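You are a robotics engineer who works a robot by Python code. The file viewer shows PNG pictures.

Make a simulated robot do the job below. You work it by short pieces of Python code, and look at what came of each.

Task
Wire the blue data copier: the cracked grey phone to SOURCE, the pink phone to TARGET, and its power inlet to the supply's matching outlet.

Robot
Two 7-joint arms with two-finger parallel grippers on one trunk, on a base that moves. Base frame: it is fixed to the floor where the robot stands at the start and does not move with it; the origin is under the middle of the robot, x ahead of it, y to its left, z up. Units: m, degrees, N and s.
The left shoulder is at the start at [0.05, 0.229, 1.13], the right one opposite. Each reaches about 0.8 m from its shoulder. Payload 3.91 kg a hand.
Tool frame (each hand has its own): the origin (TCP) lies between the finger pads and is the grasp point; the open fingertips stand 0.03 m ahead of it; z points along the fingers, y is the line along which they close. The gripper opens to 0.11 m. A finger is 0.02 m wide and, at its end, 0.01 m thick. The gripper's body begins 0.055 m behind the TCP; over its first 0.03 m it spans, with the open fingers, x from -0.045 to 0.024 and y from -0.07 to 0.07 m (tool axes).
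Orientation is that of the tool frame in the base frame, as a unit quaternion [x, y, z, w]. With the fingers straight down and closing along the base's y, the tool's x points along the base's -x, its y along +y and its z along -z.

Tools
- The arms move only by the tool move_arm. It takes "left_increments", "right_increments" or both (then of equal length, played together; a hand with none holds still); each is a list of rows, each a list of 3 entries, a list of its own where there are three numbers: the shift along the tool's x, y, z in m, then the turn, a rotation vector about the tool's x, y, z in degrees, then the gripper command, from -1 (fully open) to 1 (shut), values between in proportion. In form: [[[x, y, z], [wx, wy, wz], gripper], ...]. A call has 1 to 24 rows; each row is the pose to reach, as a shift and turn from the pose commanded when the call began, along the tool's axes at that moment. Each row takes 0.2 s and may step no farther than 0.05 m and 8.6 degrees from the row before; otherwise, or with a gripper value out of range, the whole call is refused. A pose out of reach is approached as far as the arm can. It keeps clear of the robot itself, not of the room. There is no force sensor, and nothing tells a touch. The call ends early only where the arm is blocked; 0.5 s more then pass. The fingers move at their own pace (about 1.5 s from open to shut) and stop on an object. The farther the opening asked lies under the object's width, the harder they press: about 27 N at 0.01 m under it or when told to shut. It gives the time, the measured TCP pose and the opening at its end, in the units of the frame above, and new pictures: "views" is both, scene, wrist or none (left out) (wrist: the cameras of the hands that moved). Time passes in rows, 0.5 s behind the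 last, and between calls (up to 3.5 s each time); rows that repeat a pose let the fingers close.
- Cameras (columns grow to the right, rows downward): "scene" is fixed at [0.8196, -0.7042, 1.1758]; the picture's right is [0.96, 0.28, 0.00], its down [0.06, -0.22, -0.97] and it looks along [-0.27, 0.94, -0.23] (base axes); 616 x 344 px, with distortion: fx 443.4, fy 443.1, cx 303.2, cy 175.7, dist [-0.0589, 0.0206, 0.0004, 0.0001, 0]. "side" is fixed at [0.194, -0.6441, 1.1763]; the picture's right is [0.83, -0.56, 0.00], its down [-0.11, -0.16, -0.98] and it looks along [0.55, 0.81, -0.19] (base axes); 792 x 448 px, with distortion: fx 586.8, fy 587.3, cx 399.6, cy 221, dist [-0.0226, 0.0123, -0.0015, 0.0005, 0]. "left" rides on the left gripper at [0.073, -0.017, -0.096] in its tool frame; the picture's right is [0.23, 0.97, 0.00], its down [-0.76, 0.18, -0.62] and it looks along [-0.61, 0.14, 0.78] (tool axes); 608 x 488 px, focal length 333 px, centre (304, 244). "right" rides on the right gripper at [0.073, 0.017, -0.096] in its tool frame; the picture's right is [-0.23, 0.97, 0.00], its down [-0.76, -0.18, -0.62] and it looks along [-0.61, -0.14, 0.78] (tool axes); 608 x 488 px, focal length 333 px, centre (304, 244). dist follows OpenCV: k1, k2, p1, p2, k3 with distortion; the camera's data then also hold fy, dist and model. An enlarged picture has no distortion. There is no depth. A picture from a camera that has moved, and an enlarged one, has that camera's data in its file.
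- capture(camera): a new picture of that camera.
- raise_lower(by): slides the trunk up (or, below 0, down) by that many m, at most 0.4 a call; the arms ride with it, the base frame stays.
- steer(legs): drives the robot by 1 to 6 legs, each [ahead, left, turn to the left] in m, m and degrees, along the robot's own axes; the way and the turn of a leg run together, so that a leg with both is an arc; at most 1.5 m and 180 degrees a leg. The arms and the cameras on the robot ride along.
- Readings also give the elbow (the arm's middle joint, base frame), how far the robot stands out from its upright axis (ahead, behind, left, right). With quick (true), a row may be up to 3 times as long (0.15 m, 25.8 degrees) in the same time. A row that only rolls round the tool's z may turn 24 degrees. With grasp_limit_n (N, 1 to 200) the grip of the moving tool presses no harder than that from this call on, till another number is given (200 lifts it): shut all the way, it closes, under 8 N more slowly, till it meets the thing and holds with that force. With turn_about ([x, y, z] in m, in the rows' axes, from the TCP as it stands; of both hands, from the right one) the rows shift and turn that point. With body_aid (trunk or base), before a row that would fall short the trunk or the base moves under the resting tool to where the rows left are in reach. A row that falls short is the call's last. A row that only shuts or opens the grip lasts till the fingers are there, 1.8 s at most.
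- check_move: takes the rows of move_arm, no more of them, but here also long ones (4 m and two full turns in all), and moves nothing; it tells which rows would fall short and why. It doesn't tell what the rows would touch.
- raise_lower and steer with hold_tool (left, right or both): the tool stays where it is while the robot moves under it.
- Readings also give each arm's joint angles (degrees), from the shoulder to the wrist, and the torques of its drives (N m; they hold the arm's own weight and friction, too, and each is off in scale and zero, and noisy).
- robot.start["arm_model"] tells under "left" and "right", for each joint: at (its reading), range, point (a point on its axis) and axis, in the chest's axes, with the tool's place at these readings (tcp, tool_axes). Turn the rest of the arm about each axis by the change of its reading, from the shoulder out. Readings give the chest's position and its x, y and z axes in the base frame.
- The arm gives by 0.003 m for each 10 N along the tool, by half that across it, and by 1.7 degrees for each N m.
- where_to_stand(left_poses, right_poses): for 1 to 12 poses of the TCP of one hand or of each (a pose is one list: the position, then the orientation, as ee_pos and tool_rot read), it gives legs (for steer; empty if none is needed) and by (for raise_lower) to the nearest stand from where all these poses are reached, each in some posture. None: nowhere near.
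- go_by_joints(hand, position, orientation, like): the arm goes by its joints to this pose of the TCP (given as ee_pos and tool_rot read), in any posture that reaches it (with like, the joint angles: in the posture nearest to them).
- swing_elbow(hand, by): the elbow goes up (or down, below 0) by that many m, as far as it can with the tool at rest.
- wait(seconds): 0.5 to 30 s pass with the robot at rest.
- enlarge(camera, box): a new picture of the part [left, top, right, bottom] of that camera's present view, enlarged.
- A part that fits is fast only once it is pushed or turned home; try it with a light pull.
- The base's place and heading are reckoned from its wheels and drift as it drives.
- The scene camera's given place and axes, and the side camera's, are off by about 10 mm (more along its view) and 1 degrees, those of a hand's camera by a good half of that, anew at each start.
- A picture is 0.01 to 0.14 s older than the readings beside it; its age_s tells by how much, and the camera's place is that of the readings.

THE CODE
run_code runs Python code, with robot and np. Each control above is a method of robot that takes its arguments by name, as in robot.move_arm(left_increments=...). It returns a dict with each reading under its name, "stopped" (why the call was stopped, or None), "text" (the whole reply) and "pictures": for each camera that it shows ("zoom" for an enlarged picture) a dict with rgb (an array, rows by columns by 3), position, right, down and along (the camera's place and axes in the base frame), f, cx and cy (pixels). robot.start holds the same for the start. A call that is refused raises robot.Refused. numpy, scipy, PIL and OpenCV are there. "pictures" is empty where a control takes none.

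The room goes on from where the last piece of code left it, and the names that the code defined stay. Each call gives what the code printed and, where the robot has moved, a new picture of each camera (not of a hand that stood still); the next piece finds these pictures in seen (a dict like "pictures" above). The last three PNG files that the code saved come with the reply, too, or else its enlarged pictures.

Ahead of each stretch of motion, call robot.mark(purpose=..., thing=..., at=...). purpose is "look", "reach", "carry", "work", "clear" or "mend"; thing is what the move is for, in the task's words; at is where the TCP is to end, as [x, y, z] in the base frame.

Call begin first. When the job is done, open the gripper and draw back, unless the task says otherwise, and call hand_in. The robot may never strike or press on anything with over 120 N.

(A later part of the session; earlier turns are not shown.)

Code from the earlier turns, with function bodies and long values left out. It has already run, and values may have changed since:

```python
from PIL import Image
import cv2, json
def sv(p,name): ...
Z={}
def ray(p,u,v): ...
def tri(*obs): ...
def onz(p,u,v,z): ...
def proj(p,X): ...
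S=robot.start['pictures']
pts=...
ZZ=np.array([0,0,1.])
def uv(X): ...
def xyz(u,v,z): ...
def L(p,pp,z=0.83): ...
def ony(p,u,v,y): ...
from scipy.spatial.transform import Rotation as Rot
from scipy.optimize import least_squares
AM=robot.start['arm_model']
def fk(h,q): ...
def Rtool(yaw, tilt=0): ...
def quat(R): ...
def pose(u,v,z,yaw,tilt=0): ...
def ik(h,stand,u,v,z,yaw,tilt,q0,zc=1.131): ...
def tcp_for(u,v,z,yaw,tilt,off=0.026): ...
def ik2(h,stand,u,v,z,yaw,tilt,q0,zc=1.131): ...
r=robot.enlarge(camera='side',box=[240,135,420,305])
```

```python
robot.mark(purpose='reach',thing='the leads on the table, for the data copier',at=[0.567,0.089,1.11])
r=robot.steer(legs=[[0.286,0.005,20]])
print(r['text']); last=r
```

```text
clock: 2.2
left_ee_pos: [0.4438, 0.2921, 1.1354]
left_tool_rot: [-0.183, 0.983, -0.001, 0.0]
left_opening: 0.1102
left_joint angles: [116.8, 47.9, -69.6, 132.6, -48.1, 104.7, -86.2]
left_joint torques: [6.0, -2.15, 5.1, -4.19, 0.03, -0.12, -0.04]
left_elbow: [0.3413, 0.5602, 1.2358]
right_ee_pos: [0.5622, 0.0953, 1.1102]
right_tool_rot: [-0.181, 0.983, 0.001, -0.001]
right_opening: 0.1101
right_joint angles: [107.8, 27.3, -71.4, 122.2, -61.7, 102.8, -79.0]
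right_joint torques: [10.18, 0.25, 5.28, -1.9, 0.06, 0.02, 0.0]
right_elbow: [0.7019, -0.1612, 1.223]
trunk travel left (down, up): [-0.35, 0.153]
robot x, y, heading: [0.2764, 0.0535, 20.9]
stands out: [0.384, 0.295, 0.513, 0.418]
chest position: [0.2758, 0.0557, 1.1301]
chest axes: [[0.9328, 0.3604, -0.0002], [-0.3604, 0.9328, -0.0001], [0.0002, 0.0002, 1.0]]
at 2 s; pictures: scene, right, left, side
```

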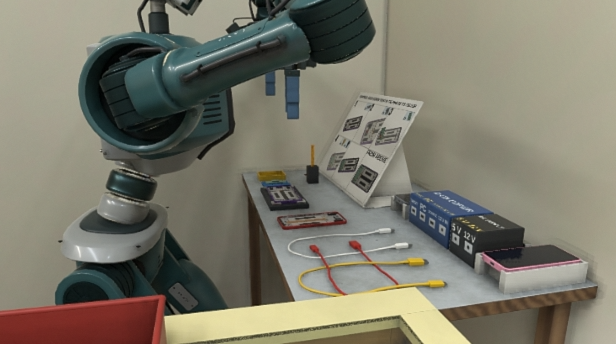

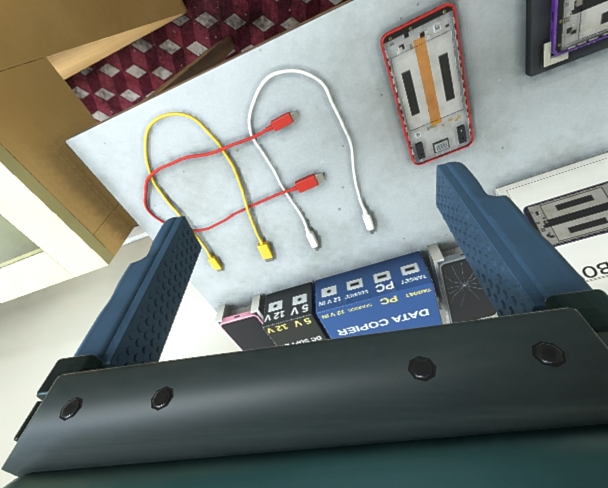

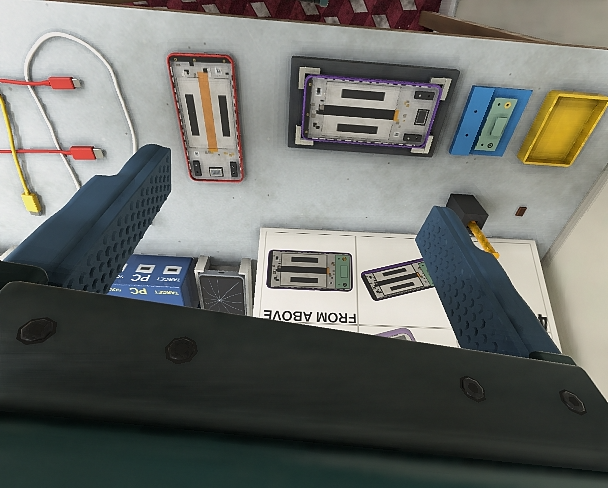

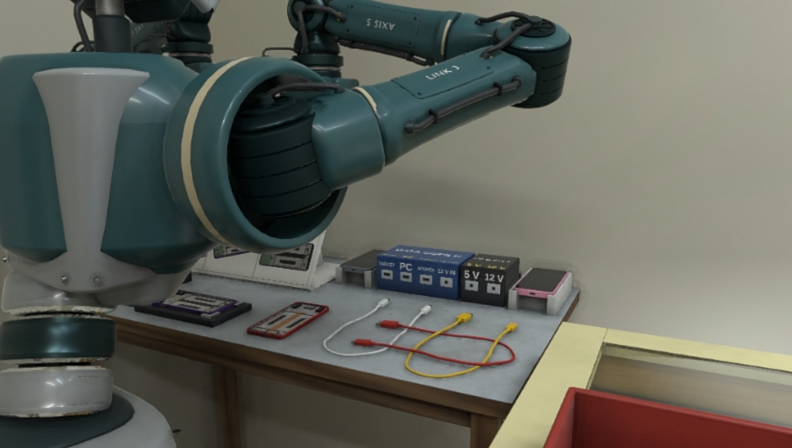

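```python
import pickle
def TP(r,h): return np.array(r[h+'_ee_pos']),Rot.from_quat(r[h+'_tool_rot']).as_matrix()
def zoom(cam,box,key,fn=None):
    r=robot.enlarge(camera=cam,box=[int(round(b)) for b in box]); p=r['pictures']['zoom']; p['cam']=cam
    if cam in('left','right'): p['tp']=TP(last,cam)
    Z[key]=p
    if fn: sv(p,fn)
    return p
for k in ('s1','s2','s3','sg','sp','grip2','sheet'): Z[k]['cam']='side'
for k in ('c1','c2','c3','grip'): Z[k]['cam']='scene'
print(last['right_tool_rot'],last['right_ee_pos'],{a:b for a,b in seen['right'].items() if a!='rgb'})
zoom('right',[310,225,490,345],'r1','a.png')
zoom('right',[195,215,335,345],'r2','b.png')
zoom('right',[240,95,390,255],'r3','c.png')
```

```text
[-0.181, 0.983, 0.001, -0.001] [0.5622, 0.0953, 1.1102] {'position': array([0.4883, 0.086 , 1.2042]), 'right': array([-0.1364,  0.9907,  0.0034]), 'down': array([0.7758, 0.1047, 0.6222]), 'along': array([ 0.616 ,  0.0875, -0.7828]), 'f': 333.0, 'cx': 304.0, 'cy': 244.0, 'age_s': 0.036}
at 2 s; pictures: a.png, b.png, c.png
```

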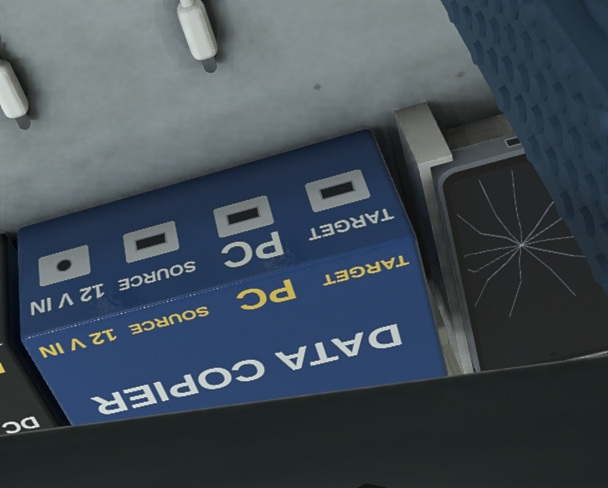

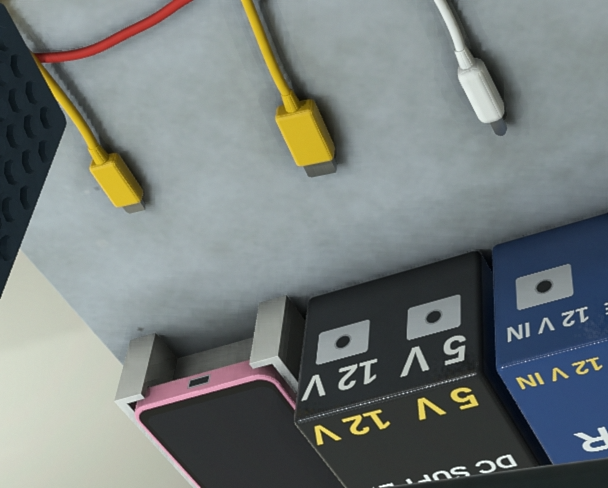

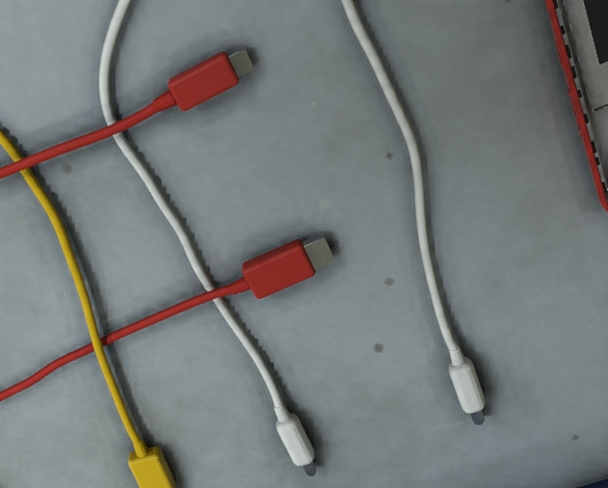

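```python
zoom('left',[110,215,290,335],'l1','a.png')
zoom('left',[0,60,170,220],'l2','b.png')
zoom('left',[395,185,485,265],'l3','c.png')
```

```text
at 2 s; pictures: a.png, b.png, c.png
```

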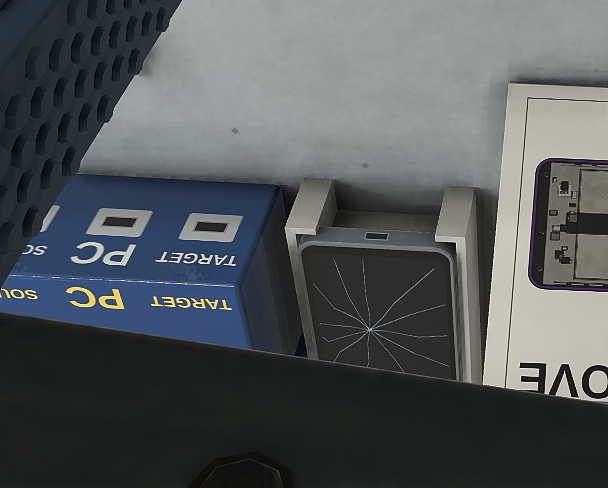

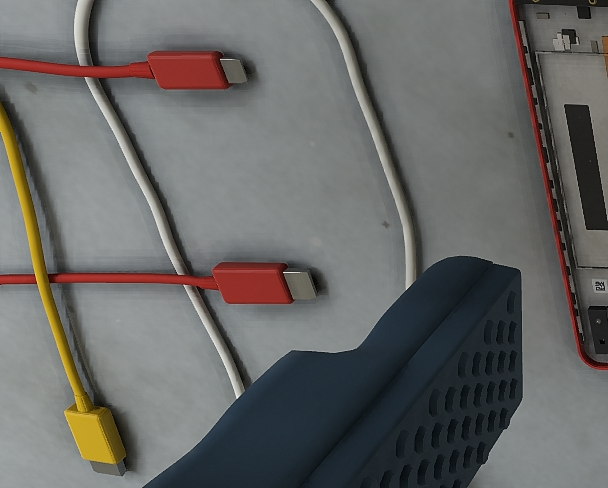

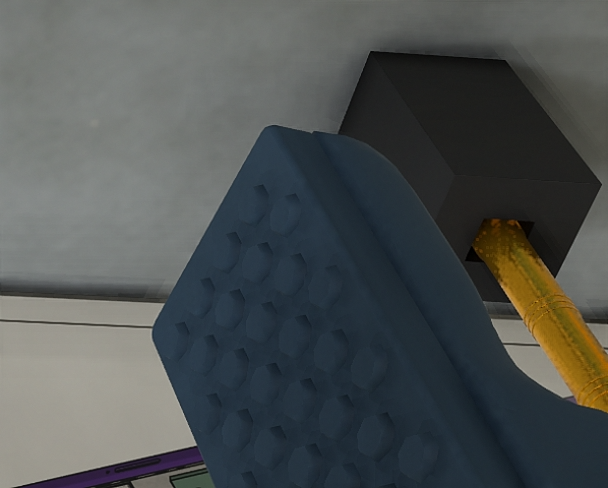

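```python
from scipy import ndimage as ndi
def blob(p,u,v,rad=30,frac=0.5,ring=None):
    g=cv2.GaussianBlur(p['rgb'].astype(np.float32).mean(2),(0,0),0.7)
    u0,v0=int(round(u)),int(round(v)); x0,y0=max(0,u0-rad),max(0,v0-rad)
    w=g[y0:v0+rad+1,x0:u0+rad+1]; c=g[v0,u0]
    hi=np.percentile(w,85) if ring is None else ring
    m=w<c+frac*(hi-c); lab,n=ndi.label(m); k=lab[v0-y0,u0-x0]; ys,xs=np.nonzero(lab==k)
    ok=xs.min()>0 and ys.min()>0 and xs.max()<w.shape[1]-1 and ys.max()<w.shape[0]-1
    return (xs.mean()+x0,ys.mean()+y0) if ok else (u,v)
OBS={}
def add(name,key,u,v,ref=False,rad=30,frac=0.4):
    if ref:
        a,b=blob(Z[key],u,v,rad,frac)
        if np.hypot(a-u,b-v)<4: u,v=a,b
        else: print('no refine',name,key,a,b)
    OBS.setdefault(name,{})[key]=(u,v)
for k in ['TARGET','PC','SOURCE','12IN','5V','12V','pink','grey']:
    for a,u,v in pts[k]: add(k,a,u,v,True,26,0.3)
add('grey','sg',300,264,True,50,0.3); add('pink','sp',431,247,True,60,0.3)
for n,u,v in [('TARGET',337,190),('PC',243,215),('SOURCE',150,241),('12IN',64,265)]: add(n,'r1',u,v,True,28,0.3)
for n,u,v in [('12IN',544,286),('5V',433,317),('12V',343,342),('pink',199,381)]: add(n,'r2',u,v,True,20,0.3)
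for n,u,v in [('TARGET',210,227),('PC',119,222),('grey',376,236)]: add(n,'l1',u,v,True,24,0.3)
add('crack','sg',548,128); add('crack','r1',521,244); add('crack','l1',370,330); add('crack','s1',248,152)
add('d1','r3',378,348,True,12,.5); add('d2','r3',389,282,True,12,.5); add('d3','r3',389,156,True,12,.5); add('d3','l2',386,225,True,12,.5)
add('d4','r3',575,437,True,10,.5); add('d4','r1',317,87,True,10,.5); add('d4','l1',234,131,True,10,.5); add('d5','l1',365,166,True,10,.5); add('d5','r1',460,75,True,10,.5)
add('d6','r3',67,169,True,10,.5); add('d6','l2',32,89,True,10,.5)
add('d1','s3',279,134,True,10,.5); add('d2','s3',237,145,True,10,.5); add('d4','s1',284,322,True,10,.5); add('d1','s1',350,418,True,14,.5)
# start view of right camera
Z['r0']=dict(S['right'],cam='right'); Z['l0']=dict(S['left'],cam='left')
add('rA','s3',273,169); add('rA','c1',271,119); add('rA','r3',279,269); add('rA','l2',251,283); add('rA','r0',457.5,305.3)
add('rC','s3',180,231); add('rC','c1',133,131); add('rC','r3',204,81); add('rC','l2',188,70); add('rC','r0',435.3,278.8); add('rC','l0',204.5,288)
add('yA','s3',530,146); add('yA','c1',481,178); add('yA','r2',305,133); add('yA','l2',95,435)
add('yC','s3',694,179); add('yC','c1',549,254); add('yC','r2',116,180)
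add('w1','s3',254,96); add('w1','c1',373,72); add('w1','r3',467,385); add('w1','r1',197,31)
add('w2','s3',399,119); add('w2','c1',431,124); add('w2','r3',296,440); add('w2','r2',481,91)
add('sheetbr','l1',509,82); add('sheetbr','sheet',345,404)
CAMS=['left','right','side','scene']
CAL={c:np.zeros(6) for c in CAMS}
def Rc(p):
    M=np.c_[p['right'],p['down'],p['along']]; a,_,b=np.linalg.svd(M); return a@b
def corr(p,cal=None):
    c=(CAL if cal is None else cal)[p['cam']]; R=Rc(p); R2=R@Rot.from_rotvec(c[3:]).as_matrix()
    q={k:v for k,v in p.items()}; q['position']=np.array(p['position'])+R@c[:3]; q['right'],q['down'],q['along']=R2[:,0],R2[:,1],R2[:,2]; return q
PT={}
def BA(extra=None,verbose=True,skip=()):
    names=[n for n in OBS if len(OBS[n])>1 and n not in skip]
    X0=np.array([PT[n] if n in PT else tri(*[(corr(Z[k]),*o) for k,o in OBS[n].items()])[0] for n in names])
    def f(x,show=False):
        cal={c:x[6*i:6*i+6] for i,c in enumerate(CAMS)}; X=x[24:].reshape(-1,3); res=[]; cache={}
        for n,P in zip(names,X):
            for k,o in OBS[n].items():
                if k not in cache: cache[k]=corr(Z[k],cal)
                p=cache[k]; d=np.linalg.norm(P-p['position']); e=(proj(p,P)-o)/p['f']*d*1000
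                s=np.hypot(0.3,0.7*d*1000/p['f'])*(2 if n in('rA','rC','yA','yC','w1','w2','sheetbr') else 1)*(3 if k in('r0','l0') else 1)
                res+=list(e/s)
                if show and np.linalg.norm(e)>0.8: print('  res',n,k,e.round(2))
        for c in CAMS:
            s=(0.004,0.007) if c in('left','right') else (0.012,0.018)
            res+=list(cal[c][:3]/s[0])+list(cal[c][3:]/s[1])
        if extra: res+=list(extra(cal,dict(zip(names,X))))
        return np.array(res)
    s=least_squares(f,np.r_[np.concatenate([CAL[c] for c in CAMS]),X0.ravel()],loss='soft_l1',x_scale=0.001)
    for i,c in enumerate(CAMS): CAL[c]=s.x[6*i:6*i+6]
    for n,P in zip(names,s.x[24:].reshape(-1,3)): PT[n]=P
    if verbose:
        f(s.x,True)
        for c in CAMS: print(c,(CAL[c][:3]*1000).round(1),np.degrees(CAL[c][3:]).round(2))
        for n in names: print(n,uv(PT[n]))
def ex1(cal,X):
    z=[X[n][2] for n in ['TARGET','PC','SOURCE','12IN','5V','12V']]; zd=[X[n][2] for n in X if n[0]=='d' and n[1].isdigit()]
    return list((np.array(z)-np.mean(z))/0.0001)+list((np.array(zd)-np.mean(zd))/0.0002)
BA(ex1)
for h in('left','right'):
    p,R=TP(last,h); c=last['pictures'][h] if h in last['pictures'] else seen[h]; print(h,R.T@(c['position']-p),(R.T@Rc(c)).T)
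    p,R=TP(robot.start,h); c=S[h]; print(h,R.T@(c['position']-p))
zoom('left',[110,120,200,200],'l4','a.png'); zoom('right',[135,195,225,275],'r4','b.png'); zoom('right',[410,145,500,225],'r5','c.png')
```

```text
res d2 r3 [-0.17  3.1 ]
  res d2 s3 [-3.6   0.93]
  res rA s3 [ 0.4  -0.76]
  res rA r3 [-0.86 -0.21]
  res rA l2 [ 0.88 -0.34]
  res rA r0 [ 9.24 -4.31]
  res rC s3 [ 0.8  -0.47]
  res rC r0 [ 7.96 -4.23]
  res rC l0 [ 6.09 -1.78]
  res w1 s3 [-0.82 -0.05]
  res sheetbr sheet [-1.36  0.73]
left [0.3 1.1 1.8] [ 0.36 -0.02 -0.01]
right [-2.7 -2.8 -6.6] [-0.14 -0.1  -0.22]
side [ 1.8  0.8 -2.3] [ 0.02 -0.24  0.27]
scene [7.7 3.5 7.1] [-0.94 -0.97 -0.09]
TARGET [ 0.8221 -0.1431  0.8541]
PC [ 0.8225 -0.184   0.8541]
SOURCE [ 0.8231 -0.2259  0.8541]
12IN [ 0.8235 -0.2667  0.8541]
5V [ 0.824  -0.3155  0.8541]
12V [ 0.8245 -0.3573  0.8541]
pink [ 0.8254 -0.4271  0.854 ]
grey [ 0.8214 -0.0681  0.8541]
crack [ 0.8792 -0.0739  0.8595]
d1 [ 0.7087 -0.2104  0.8205]
d2 [ 0.6817 -0.1972  0.8205]
d3 [ 0.6247 -0.1792  0.8205]
d4 [ 0.7923 -0.1379  0.8204]
d5 [ 0.808  -0.0793  0.8205]
d6 [ 0.5835 -0.3001  0.8204]
rA [ 0.6521 -0.2374  0.8267]
rC [ 0.5698 -0.2348  0.8259]
yA [ 0.7356 -0.3353  0.8253]
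yC [ 0.7299 -0.4187  0.8245]
w1 [ 0.7401 -0.1787  0.826 ]
w2 [ 0.7408 -0.2624  0.8257]
sheetbr [ 0.7502 -0.0112  0.8259]
left [ 0.0729 -0.0186 -0.0974] [[ 0.2293  0.9734 -0.001 ]
 [-0.7604  0.1785 -0.6244]
 [-0.6076  0.1439  0.7811]]
left [ 0.0715 -0.0166 -0.0975]
right [ 0.0725  0.0179 -0.0938] [[-0.2254  0.9743 -0.0015]
 [-0.7612 -0.1771 -0.6238]
 [-0.6081 -0.1395  0.7815]]
right [ 0.0738  0.0167 -0.0939]
at 2 s; pictures: a.png, b.png, c.png
```

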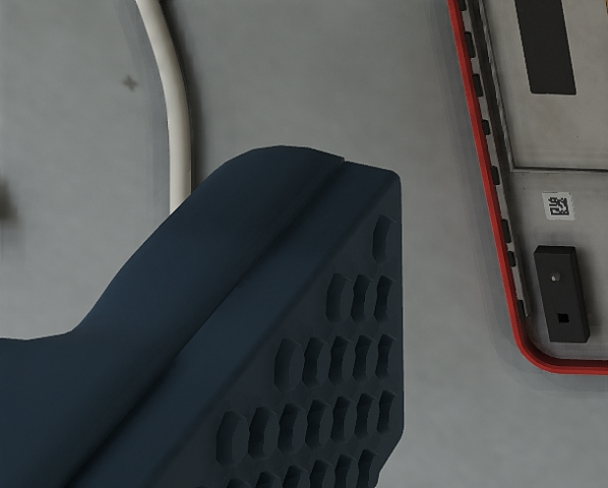

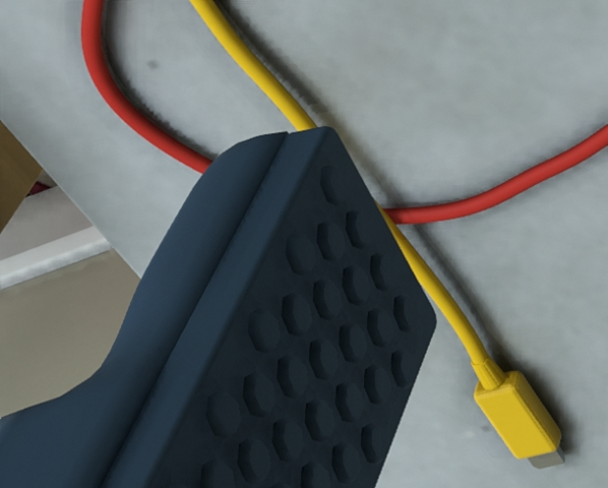

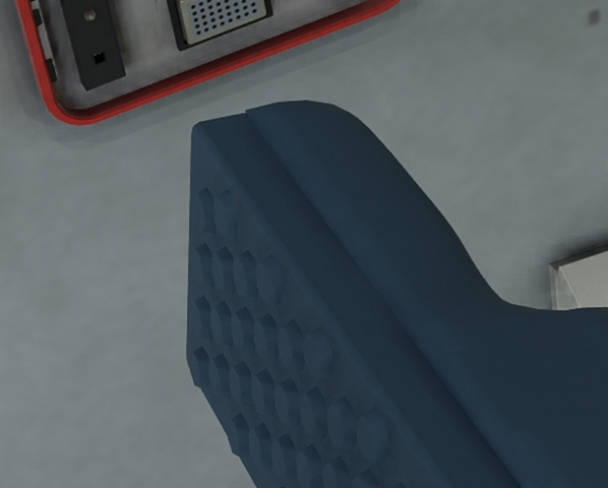

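```python
for n in OBS:
    for k in ('r0','l0'): OBS[n].pop(k,None)
OBS['d2'].pop('s3')
MS={'left':[],'right':[]}
def logmount(r,pics=None):
    pics=pics or r['pictures']
    for h in MS:
        if h in pics:
            p,R=TP(r,h); c=pics[h]; MS[h].append((R.T@(c['position']-p),R.T@Rc(c)))
logmount(robot.start); logmount(last,seen)
def mount(h):
    return np.mean([m[0] for m in MS[h]],0),Rot.from_matrix([m[1] for m in MS[h]]).mean().as_matrix()
def intool(p,cal=None):
    t,R=mount(p['cam']); q=dict(p); q['position']=t; q['right'],q['down'],q['along']=R.T; return corr(q,cal)
FO=[('l4',399,172,1,-1),('l4',402,437,-1,-1),('l3',268,123,1,1),('l3',151,332,-1,1),('r4',328,125,1,-1),('r4',437,322,-1,-1),('r5',194,123,1,1),('r5',186,362,-1,1)]
MC={h:mount(h) for h in MS}
def intool(p,cal=None):
    t,R=MC[p['cam']]; q=dict(p); q['position']=t; q['right'],q['down'],q['along']=R.T; return corr(q,cal)
HW=0.0095
def fres(cal):
    out=[]
    for k,u,v,sx,sy in FO:
        p=intool(Z[k],cal); X=np.array([sx*HW,sy*0.0551,0.03]); out+=list((proj(p,X)-(u,v))/p['f']*np.linalg.norm(X-p['position'])*1000)
    return np.array(out)
print(fres(CAL).round(1))
def ex2(cal,X): return ex1(cal,X)+list(fres(cal)/0.5)
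BA(ex2); print(fres(CAL).round(1))
```

```text
[ 1.4 -1.2  1.4 -2.  -1.2 -1.9 -0.8 -2.3  2.  -0.8  1.6 -1.3 -0.3 -0.7
 -0.  -0.9]
  res rA r3 [-0.9  -0.13]
  res rA l2 [ 0.79 -0.24]
  res w1 s3 [-0.96  0.01]
  res sheetbr sheet [-1.53  0.8 ]
left [ 0.4 -1.4  4.7] [ 0.23 -0.04 -0.07]
right [-1.6 -4.  -4.1] [-0.13 -0.18 -0.21]
side [ 3.3  1.4 -0.3] [-0.08 -0.29  0.34]
scene [8.5 5.4 8. ] [-0.96 -0.96 -0.01]
TARGET [ 0.823  -0.143   0.8513]
PC [ 0.8234 -0.1839  0.8513]
SOURCE [ 0.8239 -0.2258  0.8513]
12IN [ 0.8244 -0.2666  0.8513]
5V [ 0.8249 -0.3155  0.8513]
12V [ 0.8253 -0.3573  0.8513]
pink [ 0.8261 -0.4271  0.8512]
grey [ 0.8222 -0.068   0.8513]
crack [ 0.8801 -0.0738  0.8566]
d1 [ 0.7097 -0.2102  0.8178]
d3 [ 0.6255 -0.179   0.8177]
d4 [ 0.7931 -0.1378  0.8177]
d5 [ 0.8089 -0.0792  0.8177]
d6 [ 0.5843 -0.2998  0.8177]
rA [ 0.6529 -0.2371  0.8241]
rC [ 0.5706 -0.2344  0.8234]
yA [ 0.7364 -0.3351  0.8226]
yC [ 0.7306 -0.4186  0.8219]
w1 [ 0.7409 -0.1786  0.8233]
w2 [ 0.7416 -0.2622  0.823 ]
sheetbr [ 0.7508 -0.0111  0.8233]
[-0.   0.2  0.  -0.2 -0.   0.   0.1 -0.1  0.1  0.2 -0.1 -0.1 -0.1 -0.1
  0.1 -0. ]
at 2 s; pictures: none, as the robot has not moved
```

```python
th=np.radians(30.0); U=np.array([np.cos(th),np.sin(th),0]); V=np.array([-np.sin(th),np.cos(th),0]); HD=30.0
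ZT=0.8177
def projN(p,X):
    d=np.atleast_2d(X)-p['position']; z=d@p['along']; return np.c_[p['cx']+p['f']*(d@p['right'])/z,p['cy']+p['f']*(d@p['down'])/z]
def Rplug(yaw,pitch=0,roll=0): return Rot.from_euler('ZYX',[HD+yaw,-pitch,roll],degrees=True).as_matrix()
sph=np.array([[np.cos(a)*np.cos(b),np.sin(a)*np.cos(b),np.sin(b)] for a in np.radians(np.arange(0,360,22.5)) for b in np.radians([-67,-45,-22,0,22,45,67])]+[[0,0,1],[0,0,-1]])
def rbox(d,r):
    h=np.array(d)/2-r; return np.concatenate([h*np.array([a,b,c])+r*sph for a in(-1,1) for b in(-1,1) for c in(-1,1)])
from scipy.spatial import ConvexHull
def sd(P2,Q):
    e=ConvexHull(P2).equations; return (Q@e[:,:2].T+e[:,2]).max(1)
def cmask(p,col):
    a=p['rgb'].astype(np.float32); R,G,B=a[...,0],a[...,1],a[...,2]
    if col=='r': return (R-(G+B)/2)>40
    if col=='y': return ((R+G)/2-B)>50
def contour(p,col):
    m=cmask(p,col).astype(np.uint8); m=cv2.resize(cv2.GaussianBlur(m.astype(np.float32),(0,0),0.8),None,fx=2,fy=2,interpolation=cv2.INTER_LINEAR)>0.5
    cs,_=cv2.findContours(m.astype(np.uint8),cv2.RETR_LIST,cv2.CHAIN_APPROX_NONE); return (np.concatenate([c[:,0] for c in cs])+0.5)/2-0.5
def draw(p,sets,fn=None,sc=1):
    im=cv2.resize(p['rgb'],None,fx=sc,fy=sc,interpolation=cv2.INTER_CUBIC).copy(); q=corr(p)
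    for X,col,kind in sets:
        P=(projN(q,X)+0.5)*sc-0.5
        if kind=='hull': P=P[ConvexHull(P).vertices]
        if kind=='pt':
            for a in P: cv2.drawMarker(im,(int(round(a[0])),int(round(a[1]))),col,cv2.MARKER_CROSS,9,1)
        else: cv2.polylines(im,[np.round(P*16).astype(np.int32)],kind!='open',col,1,cv2.LINE_AA,4)
    if fn: Image.fromarray(im).save(fn)
    return im
def look(cam,X,half,key,fn=None):
    if cam in('left','right'):
        base=dict(robot.capture(camera=cam)['pictures'][cam],cam=cam); W,H=608,488
    else:
        base=dict(S[cam],cam=cam); H,W=base['rgb'].shape[:2]
    q=corr(base); c=proj(q,X); hw=max(half*q['f']/((X-q['position'])@q['along']),8); hh=hw*H/W
    b=[c[0]-hw,c[1]-hh,c[0]+hw,c[1]+hh]; b=[max(0,b[0]),max(0,b[1]),min(W,b[2]),min(H,b[3])]
    return zoom(cam,b,key,fn)
def fitbody(keys,col,c0,yaw0,d0,r0=0.0015,free_d=True,ontable=True,occl=None):
    x=np.r_[c0,yaw0,0,0,d0,r0]; C={k:contour(Z[k],col) for k in keys}; Q={k:corr(Z[k]) for k in keys}
    def model(x): return rbox(x[6:9],x[9])@Rplug(*x[3:6]).T+x[:3]
    for tol in (3,1.5,0.8):
        sel={}
        for k in keys:
            s=np.linalg.norm(x[:3]-Q[k]['position'])/Q[k]['f']*1000; P=projN(Q[k],model(x)); c=C[k]; c=c[np.abs(sd(P,c))*s<tol]
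            Rp=Rplug(*x[3:6]); tail=np.array([[-x[6]/2-a,b,cc] for a in(-0.001,0.012) for b in(-.004,.004) for cc in(-.004,.004)])@Rp.T+x[:3]
            c=c[sd(projN(Q[k],tail),c)>0]; sel[k]=(c,s)
        def f(x):
            M=model(x); o=[sd(projN(Q[k],M),c)*s/0.3/np.sqrt(max(len(c),1)/20) for k,(c,s) in sel.items()]
            return np.r_[np.concatenate(o),(x[6:9]-d0)/(0.005 if free_d else 0.00003),(x[9]-r0)/0.0003,x[4]/3,x[5]/3]
        x=least_squares(f,x,loss='soft_l1',x_scale=np.r_[[.001]*3,1,1,1,[.001]*4]).x
    print('centre',uv(x[:3]),'ypr',x[3:6].round(1),'dims',(x[6:]*1000).round(1),'rms',[round(float(np.sqrt(np.mean((sd(projN(Q[k],model(x)),c)*s)**2))),2) for k,(c,s) in sel.items()])
    return x,model(x)
FIT={}
for n,d0,col,yaw in [('rC',[.024,.014,.009],'r',92),('rA',[.028,.018,.010],'r',90)]:
    ks=[]
    for cam in CAMS: look(cam,PT[n],0.05,n+cam); ks.append(n+cam)
    FIT[n],M=fitbody(ks,col,PT[n],yaw,np.array(d0))
    ims=[cv2.resize(draw(Z[k],[(M,(0,255,0),'hull')]),None,fx=1,fy=1) for k in ks]
    W=sum(i.shape[1] for i in ims[:2]); can=np.zeros((488+448,1420,3),np.uint8)
    can[:ims[0].shape[0],:ims[0].shape[1]]=ims[0]; can[:ims[1].shape[0],700:700+ims[1].shape[1]]=ims[1]; can[488:488+ims[2].shape[0],:ims[2].shape[1]]=ims[2]; can[488:488+ims[3].shape[0],800:800+ims[3].shape[1]]=ims[3]
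    Image.fromarray(can).save(n+'.png')
for n in PT: print(n,uv(PT[n]))
```

```text
centre [ 0.5683 -0.2407  0.823 ] ypr [94.1 -1.8 -0.8] dims [23.6 12.2  6.6  1.4] rms [0.28, 0.18, 0.15, 0.19]
centre [ 0.651  -0.2438  0.8234] ypr [93.  -2.2  0.7] dims [26.7 15.5  8.3  1.3] rms [0.14, 0.25, 0.11, 0.17]
TARGET [ 0.8214 -0.1516  0.8513]
PC [ 0.8214 -0.1925  0.8513]
SOURCE [ 0.8215 -0.2344  0.8513]
12IN [ 0.8215 -0.2752  0.8513]
5V [ 0.8215 -0.3241  0.8513]
12V [ 0.8216 -0.3659  0.8513]
pink [ 0.8216 -0.4357  0.8512]
grey [ 0.8215 -0.0767  0.8513]
crack [ 0.8793 -0.0831  0.8566]
d1 [ 0.7075 -0.2176  0.8178]
d2 [ 0.6796 -0.2044  0.8205]
d3 [ 0.6236 -0.1855  0.8177]
d4 [ 0.7916 -0.1461  0.8177]
d5 [ 0.808  -0.0876  0.8177]
d6 [ 0.5811 -0.3059  0.8177]
rA [ 0.6504 -0.244   0.8241]
rC [ 0.5681 -0.2404  0.8234]
yA [ 0.7329 -0.3428  0.8226]
yC [ 0.7262 -0.4262  0.8219]
w1 [ 0.739  -0.1863  0.8233]
w2 [ 0.7388 -0.27    0.823 ]
sheetbr [ 0.7507 -0.019   0.8233]
at 2 s; pictures: rC.png, rA.png
```

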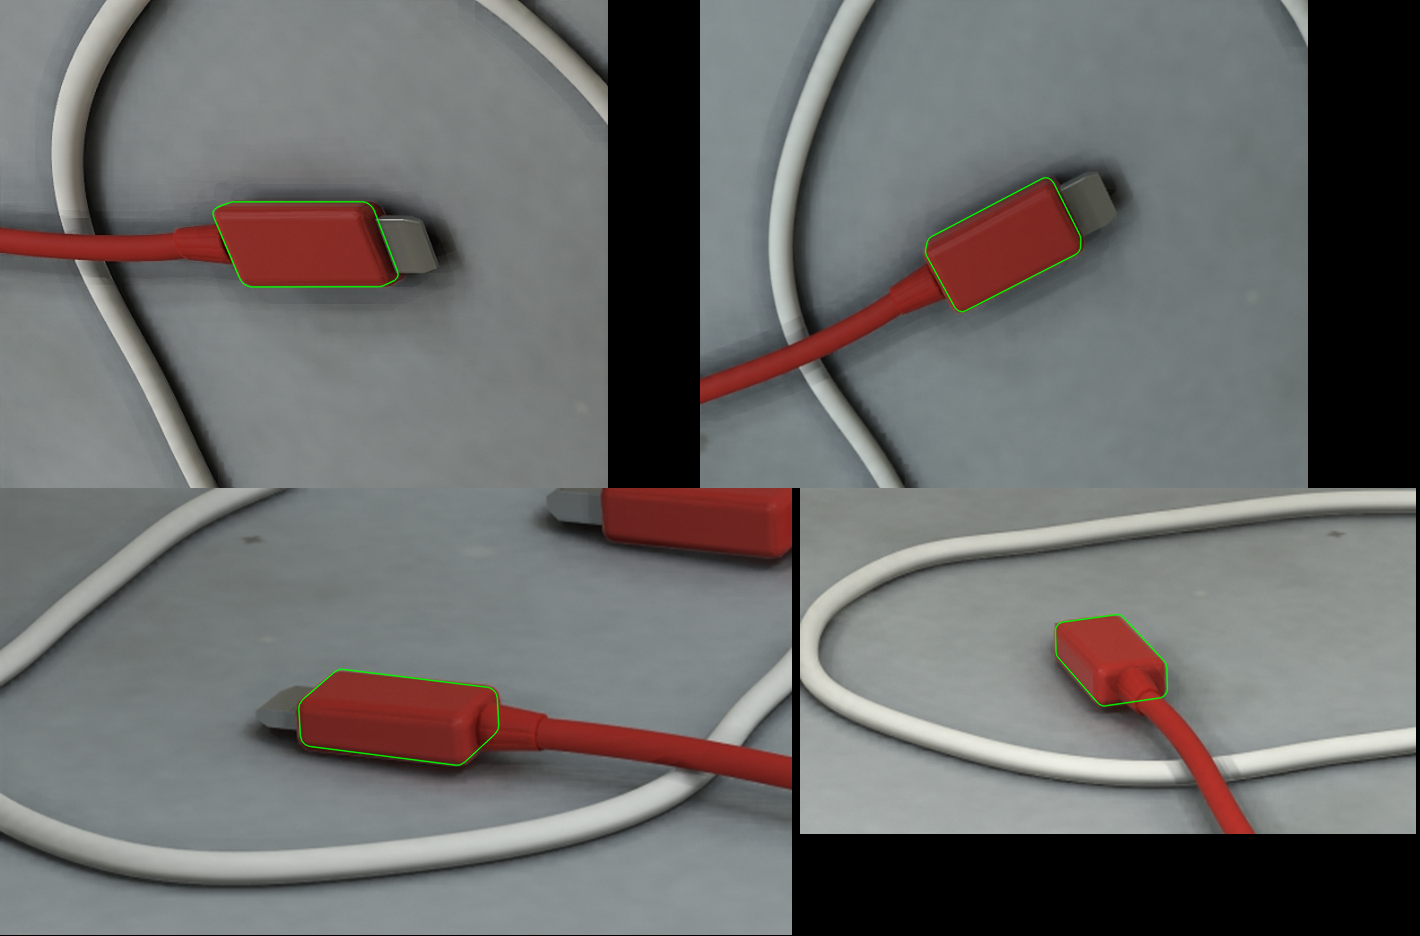

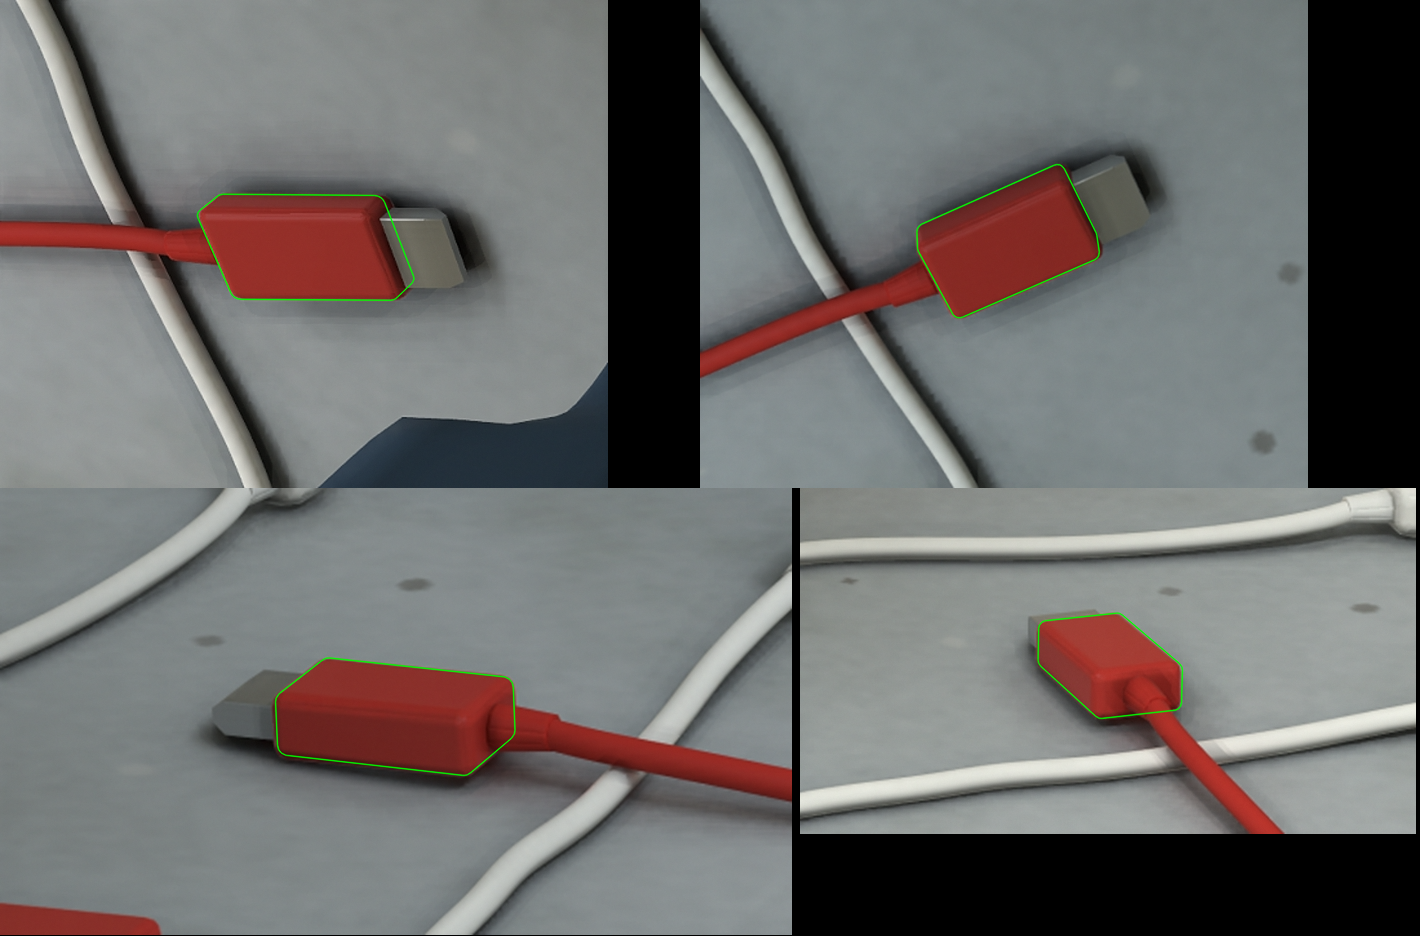

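```python
from scipy.spatial.transform import Slerp
def G(w): return float(np.clip(1-2*w/0.11,-1,1))
GR={'left':-1.0,'right':-1.0}
def RT(yaw,tilt,roll=0): return Rot.from_euler('z',HD+yaw,degrees=True).as_matrix()@Rot.from_euler('x',roll,degrees=True).as_matrix()@Rtool(0,tilt)
def tipPose(F,R): return np.array(F)-R[:,2]*0.03,R
def cur(h): return TP(last,h)
def ypr(R):
    M=Rot.from_euler('z',-HD,degrees=True).as_matrix()@R@np.diag([-1,1,-1.]); e=Rot.from_matrix(M).as_euler('ZYX',degrees=True); return np.array([e[0],-e[1],e[2]])
from scipy.interpolate import BSpline
def path(h,way,n,g=None,gspan=(0,1),rspan=(0,1),start=None,ease=0.75):
    # way: list of control points (positions), the last is (p,R); smooth B-spline through first and last
    p0,R0=start or cur(h); p1,R1=way[-1]; C=np.array([p0]+list(way[:-1])+[p1]); k=min(2,len(C)-1)
    t=np.r_[[0]*k,np.linspace(0,1,len(C)-k+1),[1]*k]; B=BSpline(t,C,k)(np.linspace(0,1,400)); Ls=np.r_[0,np.cumsum(np.linalg.norm(np.diff(B,axis=0),axis=1))]+np.linspace(0,1e-9,400); Ls/=Ls[-1]
    rv=Rot.from_matrix(R0.T@R1).as_rotvec(); rows=[]; g0=GR[h]; g=g0 if g is None else g
    sm=lambda x:(lambda y:(1-ease)*y+ease*(3*y*y-2*y**3))(np.clip(x,0,1))
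    for i in range(1,n+1):
        x=i/n; s=sm(x); p=np.array([np.interp(s,Ls,B[:,j]) for j in range(3)]); a=sm((x-rspan[0])/(rspan[1]-rspan[0])); b=np.clip((x-gspan[0])/(gspan[1]-gspan[0]),0,1)
        rows.append([list(map(float,R0.T@(p-p0))),list(map(float,np.degrees(rv*a))),float(g0+(g-g0)*b)])
    return rows
def go(views='both',**kw):
    global last
    a={}
    for k,v in kw.items():
        if k in('left','right'): a[k+'_increments']=v
        else: a[k]=v
    r=robot.move_arm(views=views,**a); last=r
    for h in('left','right'):
        if h in kw: GR[h]=kw[h][-1][2]
    logmount(r); rep(r,[h for h in('left','right') if h in kw]); return r
def rep(r,hs):
    print('t',r['clock'],'stopped',r['stopped'])
    if r['stopped'] or 'short' in r['text']: print(r['text'])
    for h in hs:
        p,R=TP(r,h); print(h,'F',uv(p+R[:,2]*0.03),'ypr',ypr(R).round(2),'open',r[h+'_opening'],'q',r[h+'_joint angles'],'el',uv(np.array(r[h+'_elbow'])),'tq',r[h+'_joint torques'])
        if h in r['pictures']:
            p,R=camtool(r['pictures'][h],h); print('   by cam F',uv(p+R[:,2]*0.03),ypr(R).round(2))
def camtool(c,h):
    t,Rm=MC[h]; R=Rc(c)@Rm.T; return np.array(c['position'])-R@t,R
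x=FIT['rC']; Rg=RT(x[3],18); ax=Rplug(x[3])[:,0]
Fg=x[:3]-0.001*ax; Fg[2]=ZT+0.0037
pre=tipPose(Fg+ZZ*0.030-ax*0.008,Rg)
Lrows=path('left',[xyz(0.56,-0.22,1.06),pre],20,g=G(0.036),gspan=(0.2,0.8),rspan=(0,0.92))
Rpark=(xyz(0.63,-0.50,1.11),RT(0,10))
Rrows=path('right',[Rpark],13); Rrows+= [Rrows[-1]]*7
print(robot.check_move(left_increments=Lrows,right_increments=Rrows)['text'])
print(uv(pre[0]),pre[0])
```

```text
every row is in reach
[ 0.5696 -0.2589  0.8799] [0.6228 0.0606 0.8799]
at 2 s; pictures: scene, side
```

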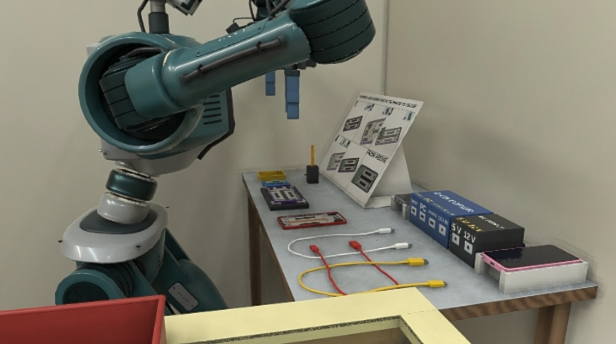

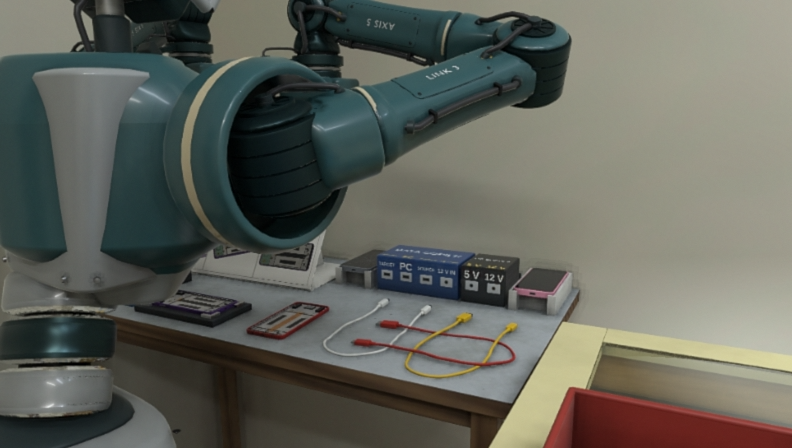

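```python
robot.mark(purpose='reach',thing='small plug of the red lead, for the cracked grey phone',at=list(map(float,tipPose(Fg,Rg)[0])))
r=go(left=Lrows,right=Rrows)
print('wanted',uv(pre[0]+Rg[:,2]*0.03),ypr(Rg))
```

```text
t 6.6 stopped None
left F [ 0.5689 -0.2521  0.8516] ypr [94.38 17.8   0.03] open 0.036 q [100.3, -20.9, -112.6, 76.6, -68.7, 84.7, 14.2] el [ 0.6077 -0.0402  1.1684] tq [8.22, 1.29, 6.85, -1.79, 0.09, 0.11, -0.09]
   by cam F [ 0.5687 -0.2511  0.851 ] [94.16 17.92  0.03]
right F [ 0.6367 -0.5005  1.0793] ypr [ 0.13 10.24  0.09] open 0.1101 q [105.9, 69.7, -77.5, 105.9, -81.5, 105.7, -151.0] el [ 0.3561 -0.6234  1.166 ] tq [7.9, -3.95, 6.07, -0.65, -0.03, -0.21, -0.03]
   by cam F [ 0.6356 -0.5005  1.0787] [ 0.17 10.15  0.01]
wanted [ 0.569  -0.2497  0.8514] [94.0914 18.     -0.    ]
at 7 s; pictures: scene, right, left, side
```

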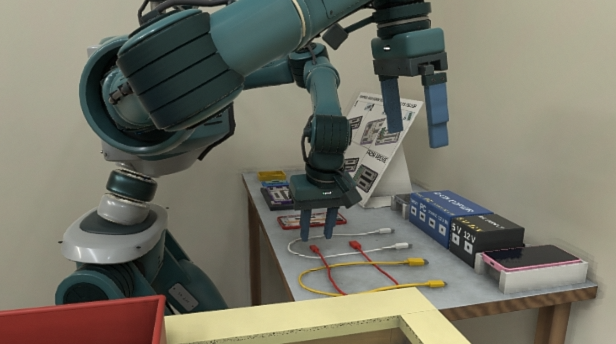

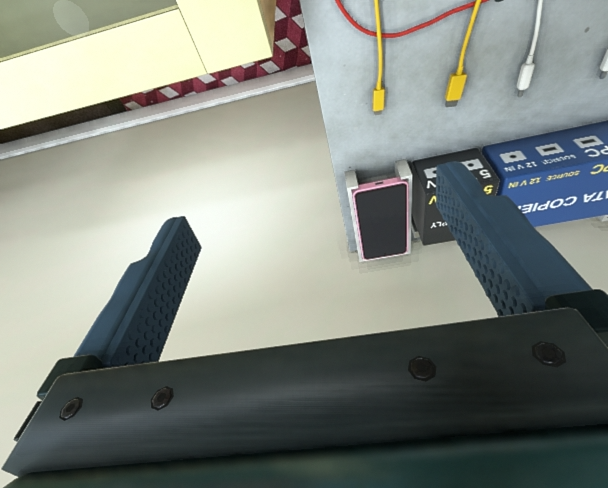

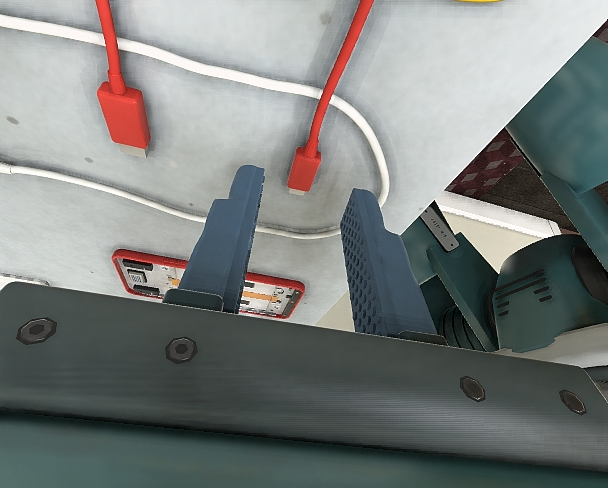

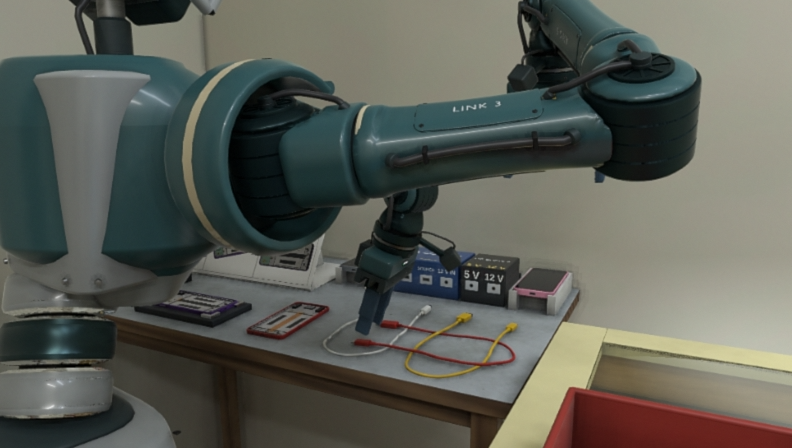

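```python
def cur(h):
    return camtool(robot.capture(camera=h)['pictures'][h],h)
def mosaic(ims,fn):
    ws=[max(i.shape[1] for i in ims[j::2]) for j in range(min(2,len(ims)))]; hs=[max(i.shape[0] for i in ims[j:j+2]) for j in range(0,len(ims),2)]
    can=np.zeros((500*len(hs),800+ws[-1] if len(ws)>1 else ws[0],3),np.uint8)
    for j,i in enumerate(ims): y,x=500*(j//2),800*(j%2); can[y:y+i.shape[0],x:x+i.shape[1]]=i[:500,:800]
    Image.fromarray(can).save(fn)
def fingers(h,w,pose=None):
    p,R=pose or cur(h); out=[]
    for s in(-1,1):
        X=np.array([[HW,s*w/2,0.0],[HW,s*w/2,0.03],[-HW,s*w/2,0.03],[-HW,s*w/2,0.0]]); out.append((X@R.T+p,(0,255,255),'open'))
    return out
def body(x): return rbox(x[6:9],x[9])@Rplug(*x[3:6]).T+x[:3]
Xc=FIT['rC'][:3]+ZZ*0.015
for cam in ('left','side','scene'): look(cam,Xc,0.045,'g1'+cam)
zoom('left',[0,50,170,186],'g1dots')
fg=fingers('left',0.036)
dots=[(np.array([PT[n] for n in('d1','d2','d3','d6')]),(0,255,0),'pt')]
mosaic([draw(Z['g1'+c],[(body(FIT['rC']),(0,255,0),'hull')]+fg) for c in('side','left','scene')]+[draw(Z['g1dots'],dots+[(body(FIT['rA']),(0,255,0),'hull')])],'a.png')
```

```text
at 7 s; pictures: a.png
```

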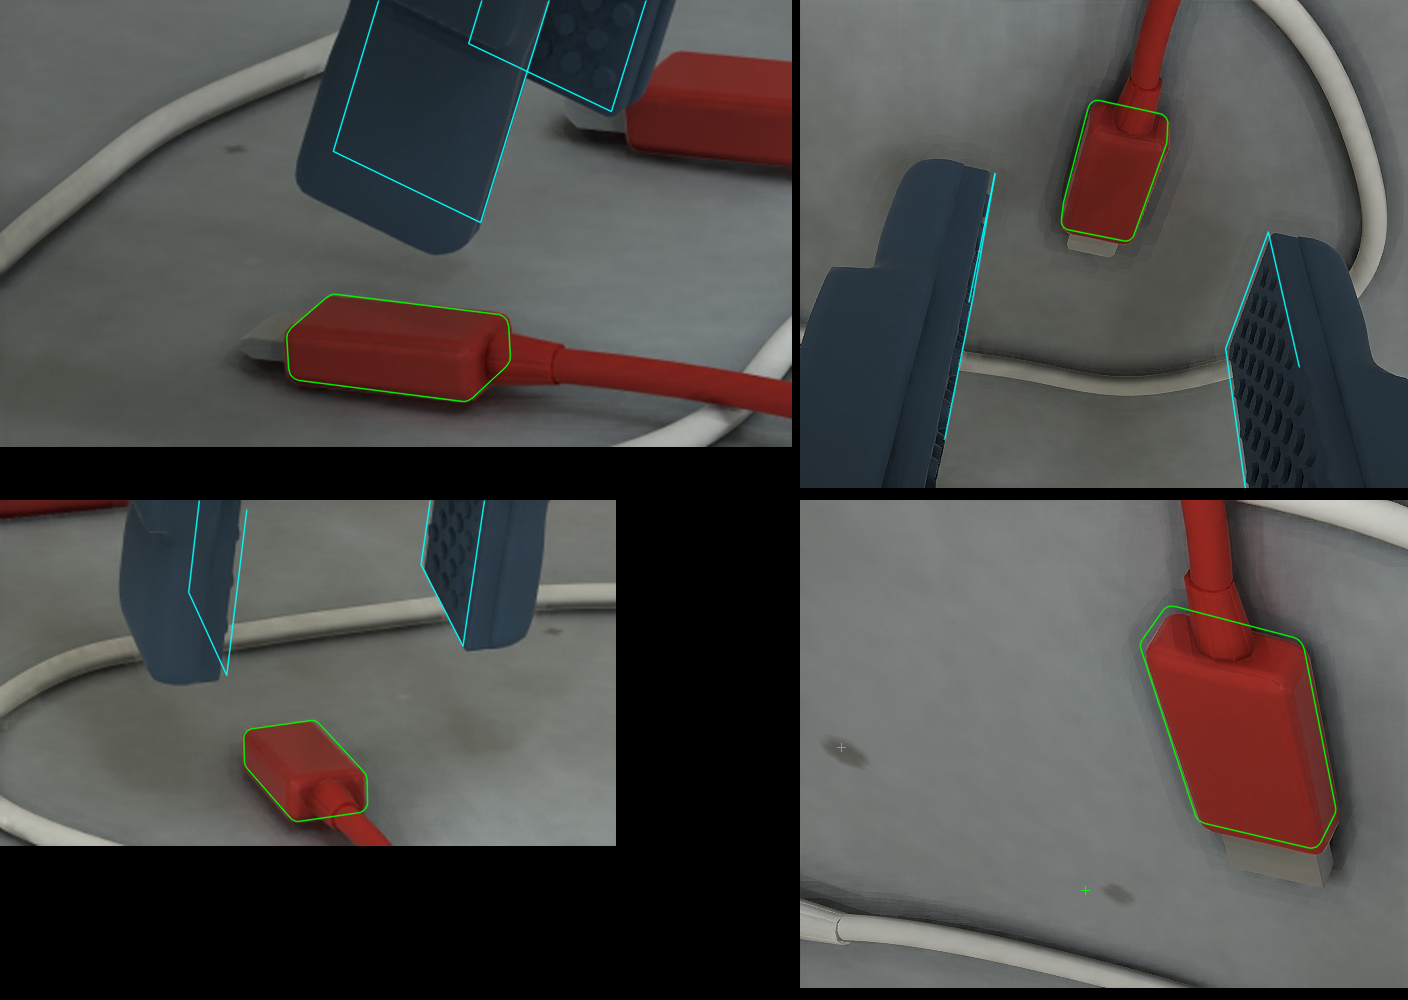

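```python
add('d1','g1dots',44,252,True,40,.5); add('d2','g1dots',318,394,True,30,.5); add('d3','g1side',235,149,True,20,.5); add('d3','g1scene',553,131,True,20,.5)
add('d1','rAright',563,441,True,24,.5); add('d2','rAright',590,273,True,24,.5); add('d1','rAside',414,97,True,30,.5); add('d2','rAside',207,153,True,30,.5); add('d3','rCside',252,52,True,24,.5)
add('d1','rAscene',565,120,True,24,.5); add('d2','rAscene',370,103,True,24,.5); add('d3','rCscene',535,46,True,24,.5)
PT.pop('d2',None)
poseg1=camtool(Z['g1left'],'left')
FX=[('g1side',621,118,poseg1,(HW,-.018,.03)),('g1scene',221,181,poseg1,(HW,.018,.03)),('g1scene',465,151,poseg1,(HW,-.018,.03)),('g1scene',423,68,poseg1,(-HW,-.018,.03))]
def fxres(cal):
    out=[]
    for k,u,v,(p0,R0),x in FX:
        p=corr(Z[k],cal); X=p0+R0@np.array(x); out+=list((proj(p,X)-(u,v))/p['f']*np.linalg.norm(X-p['position'])*1000)
    return np.array(out)
def ex3(cal,X): return ex2(cal,X)+list(fxres(cal)/0.4)
for k,n in enumerate(['pink','12IN','SOURCE','PC']):
    p=look('right',PT[n],0.03,'p'+n); c=proj(corr(p),PT[n]); add(n,'p'+n,c[0],c[1],True,90,0.3); print(n,c,OBS[n]['p'+n])
mosaic([draw(Z['p'+n],[(PT[n][None],(0,255,0),'pt')]) for n in ['pink','12IN','SOURCE','PC']],'a.png')
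```

```text
no refine pink ppink 287.8094804010939 246.89243391066543
pink [304.8726 242.984 ] (np.float64(304.87257574301213), np.float64(242.98395631474978))
no refine 12IN p12IN 291.6893039049236 238.31451612903226
12IN [306.6697 239.8811] (np.float64(306.6697266640608), np.float64(239.88113383464724))
SOURCE [299.9346 244.0129] (np.float64(299.93462256543717), np.float64(244.0128639172949))
PC [384.9856 248.3951] (np.float64(384.9855844575309), np.float64(248.39512833258686))
at 7 s; pictures: a.png
```

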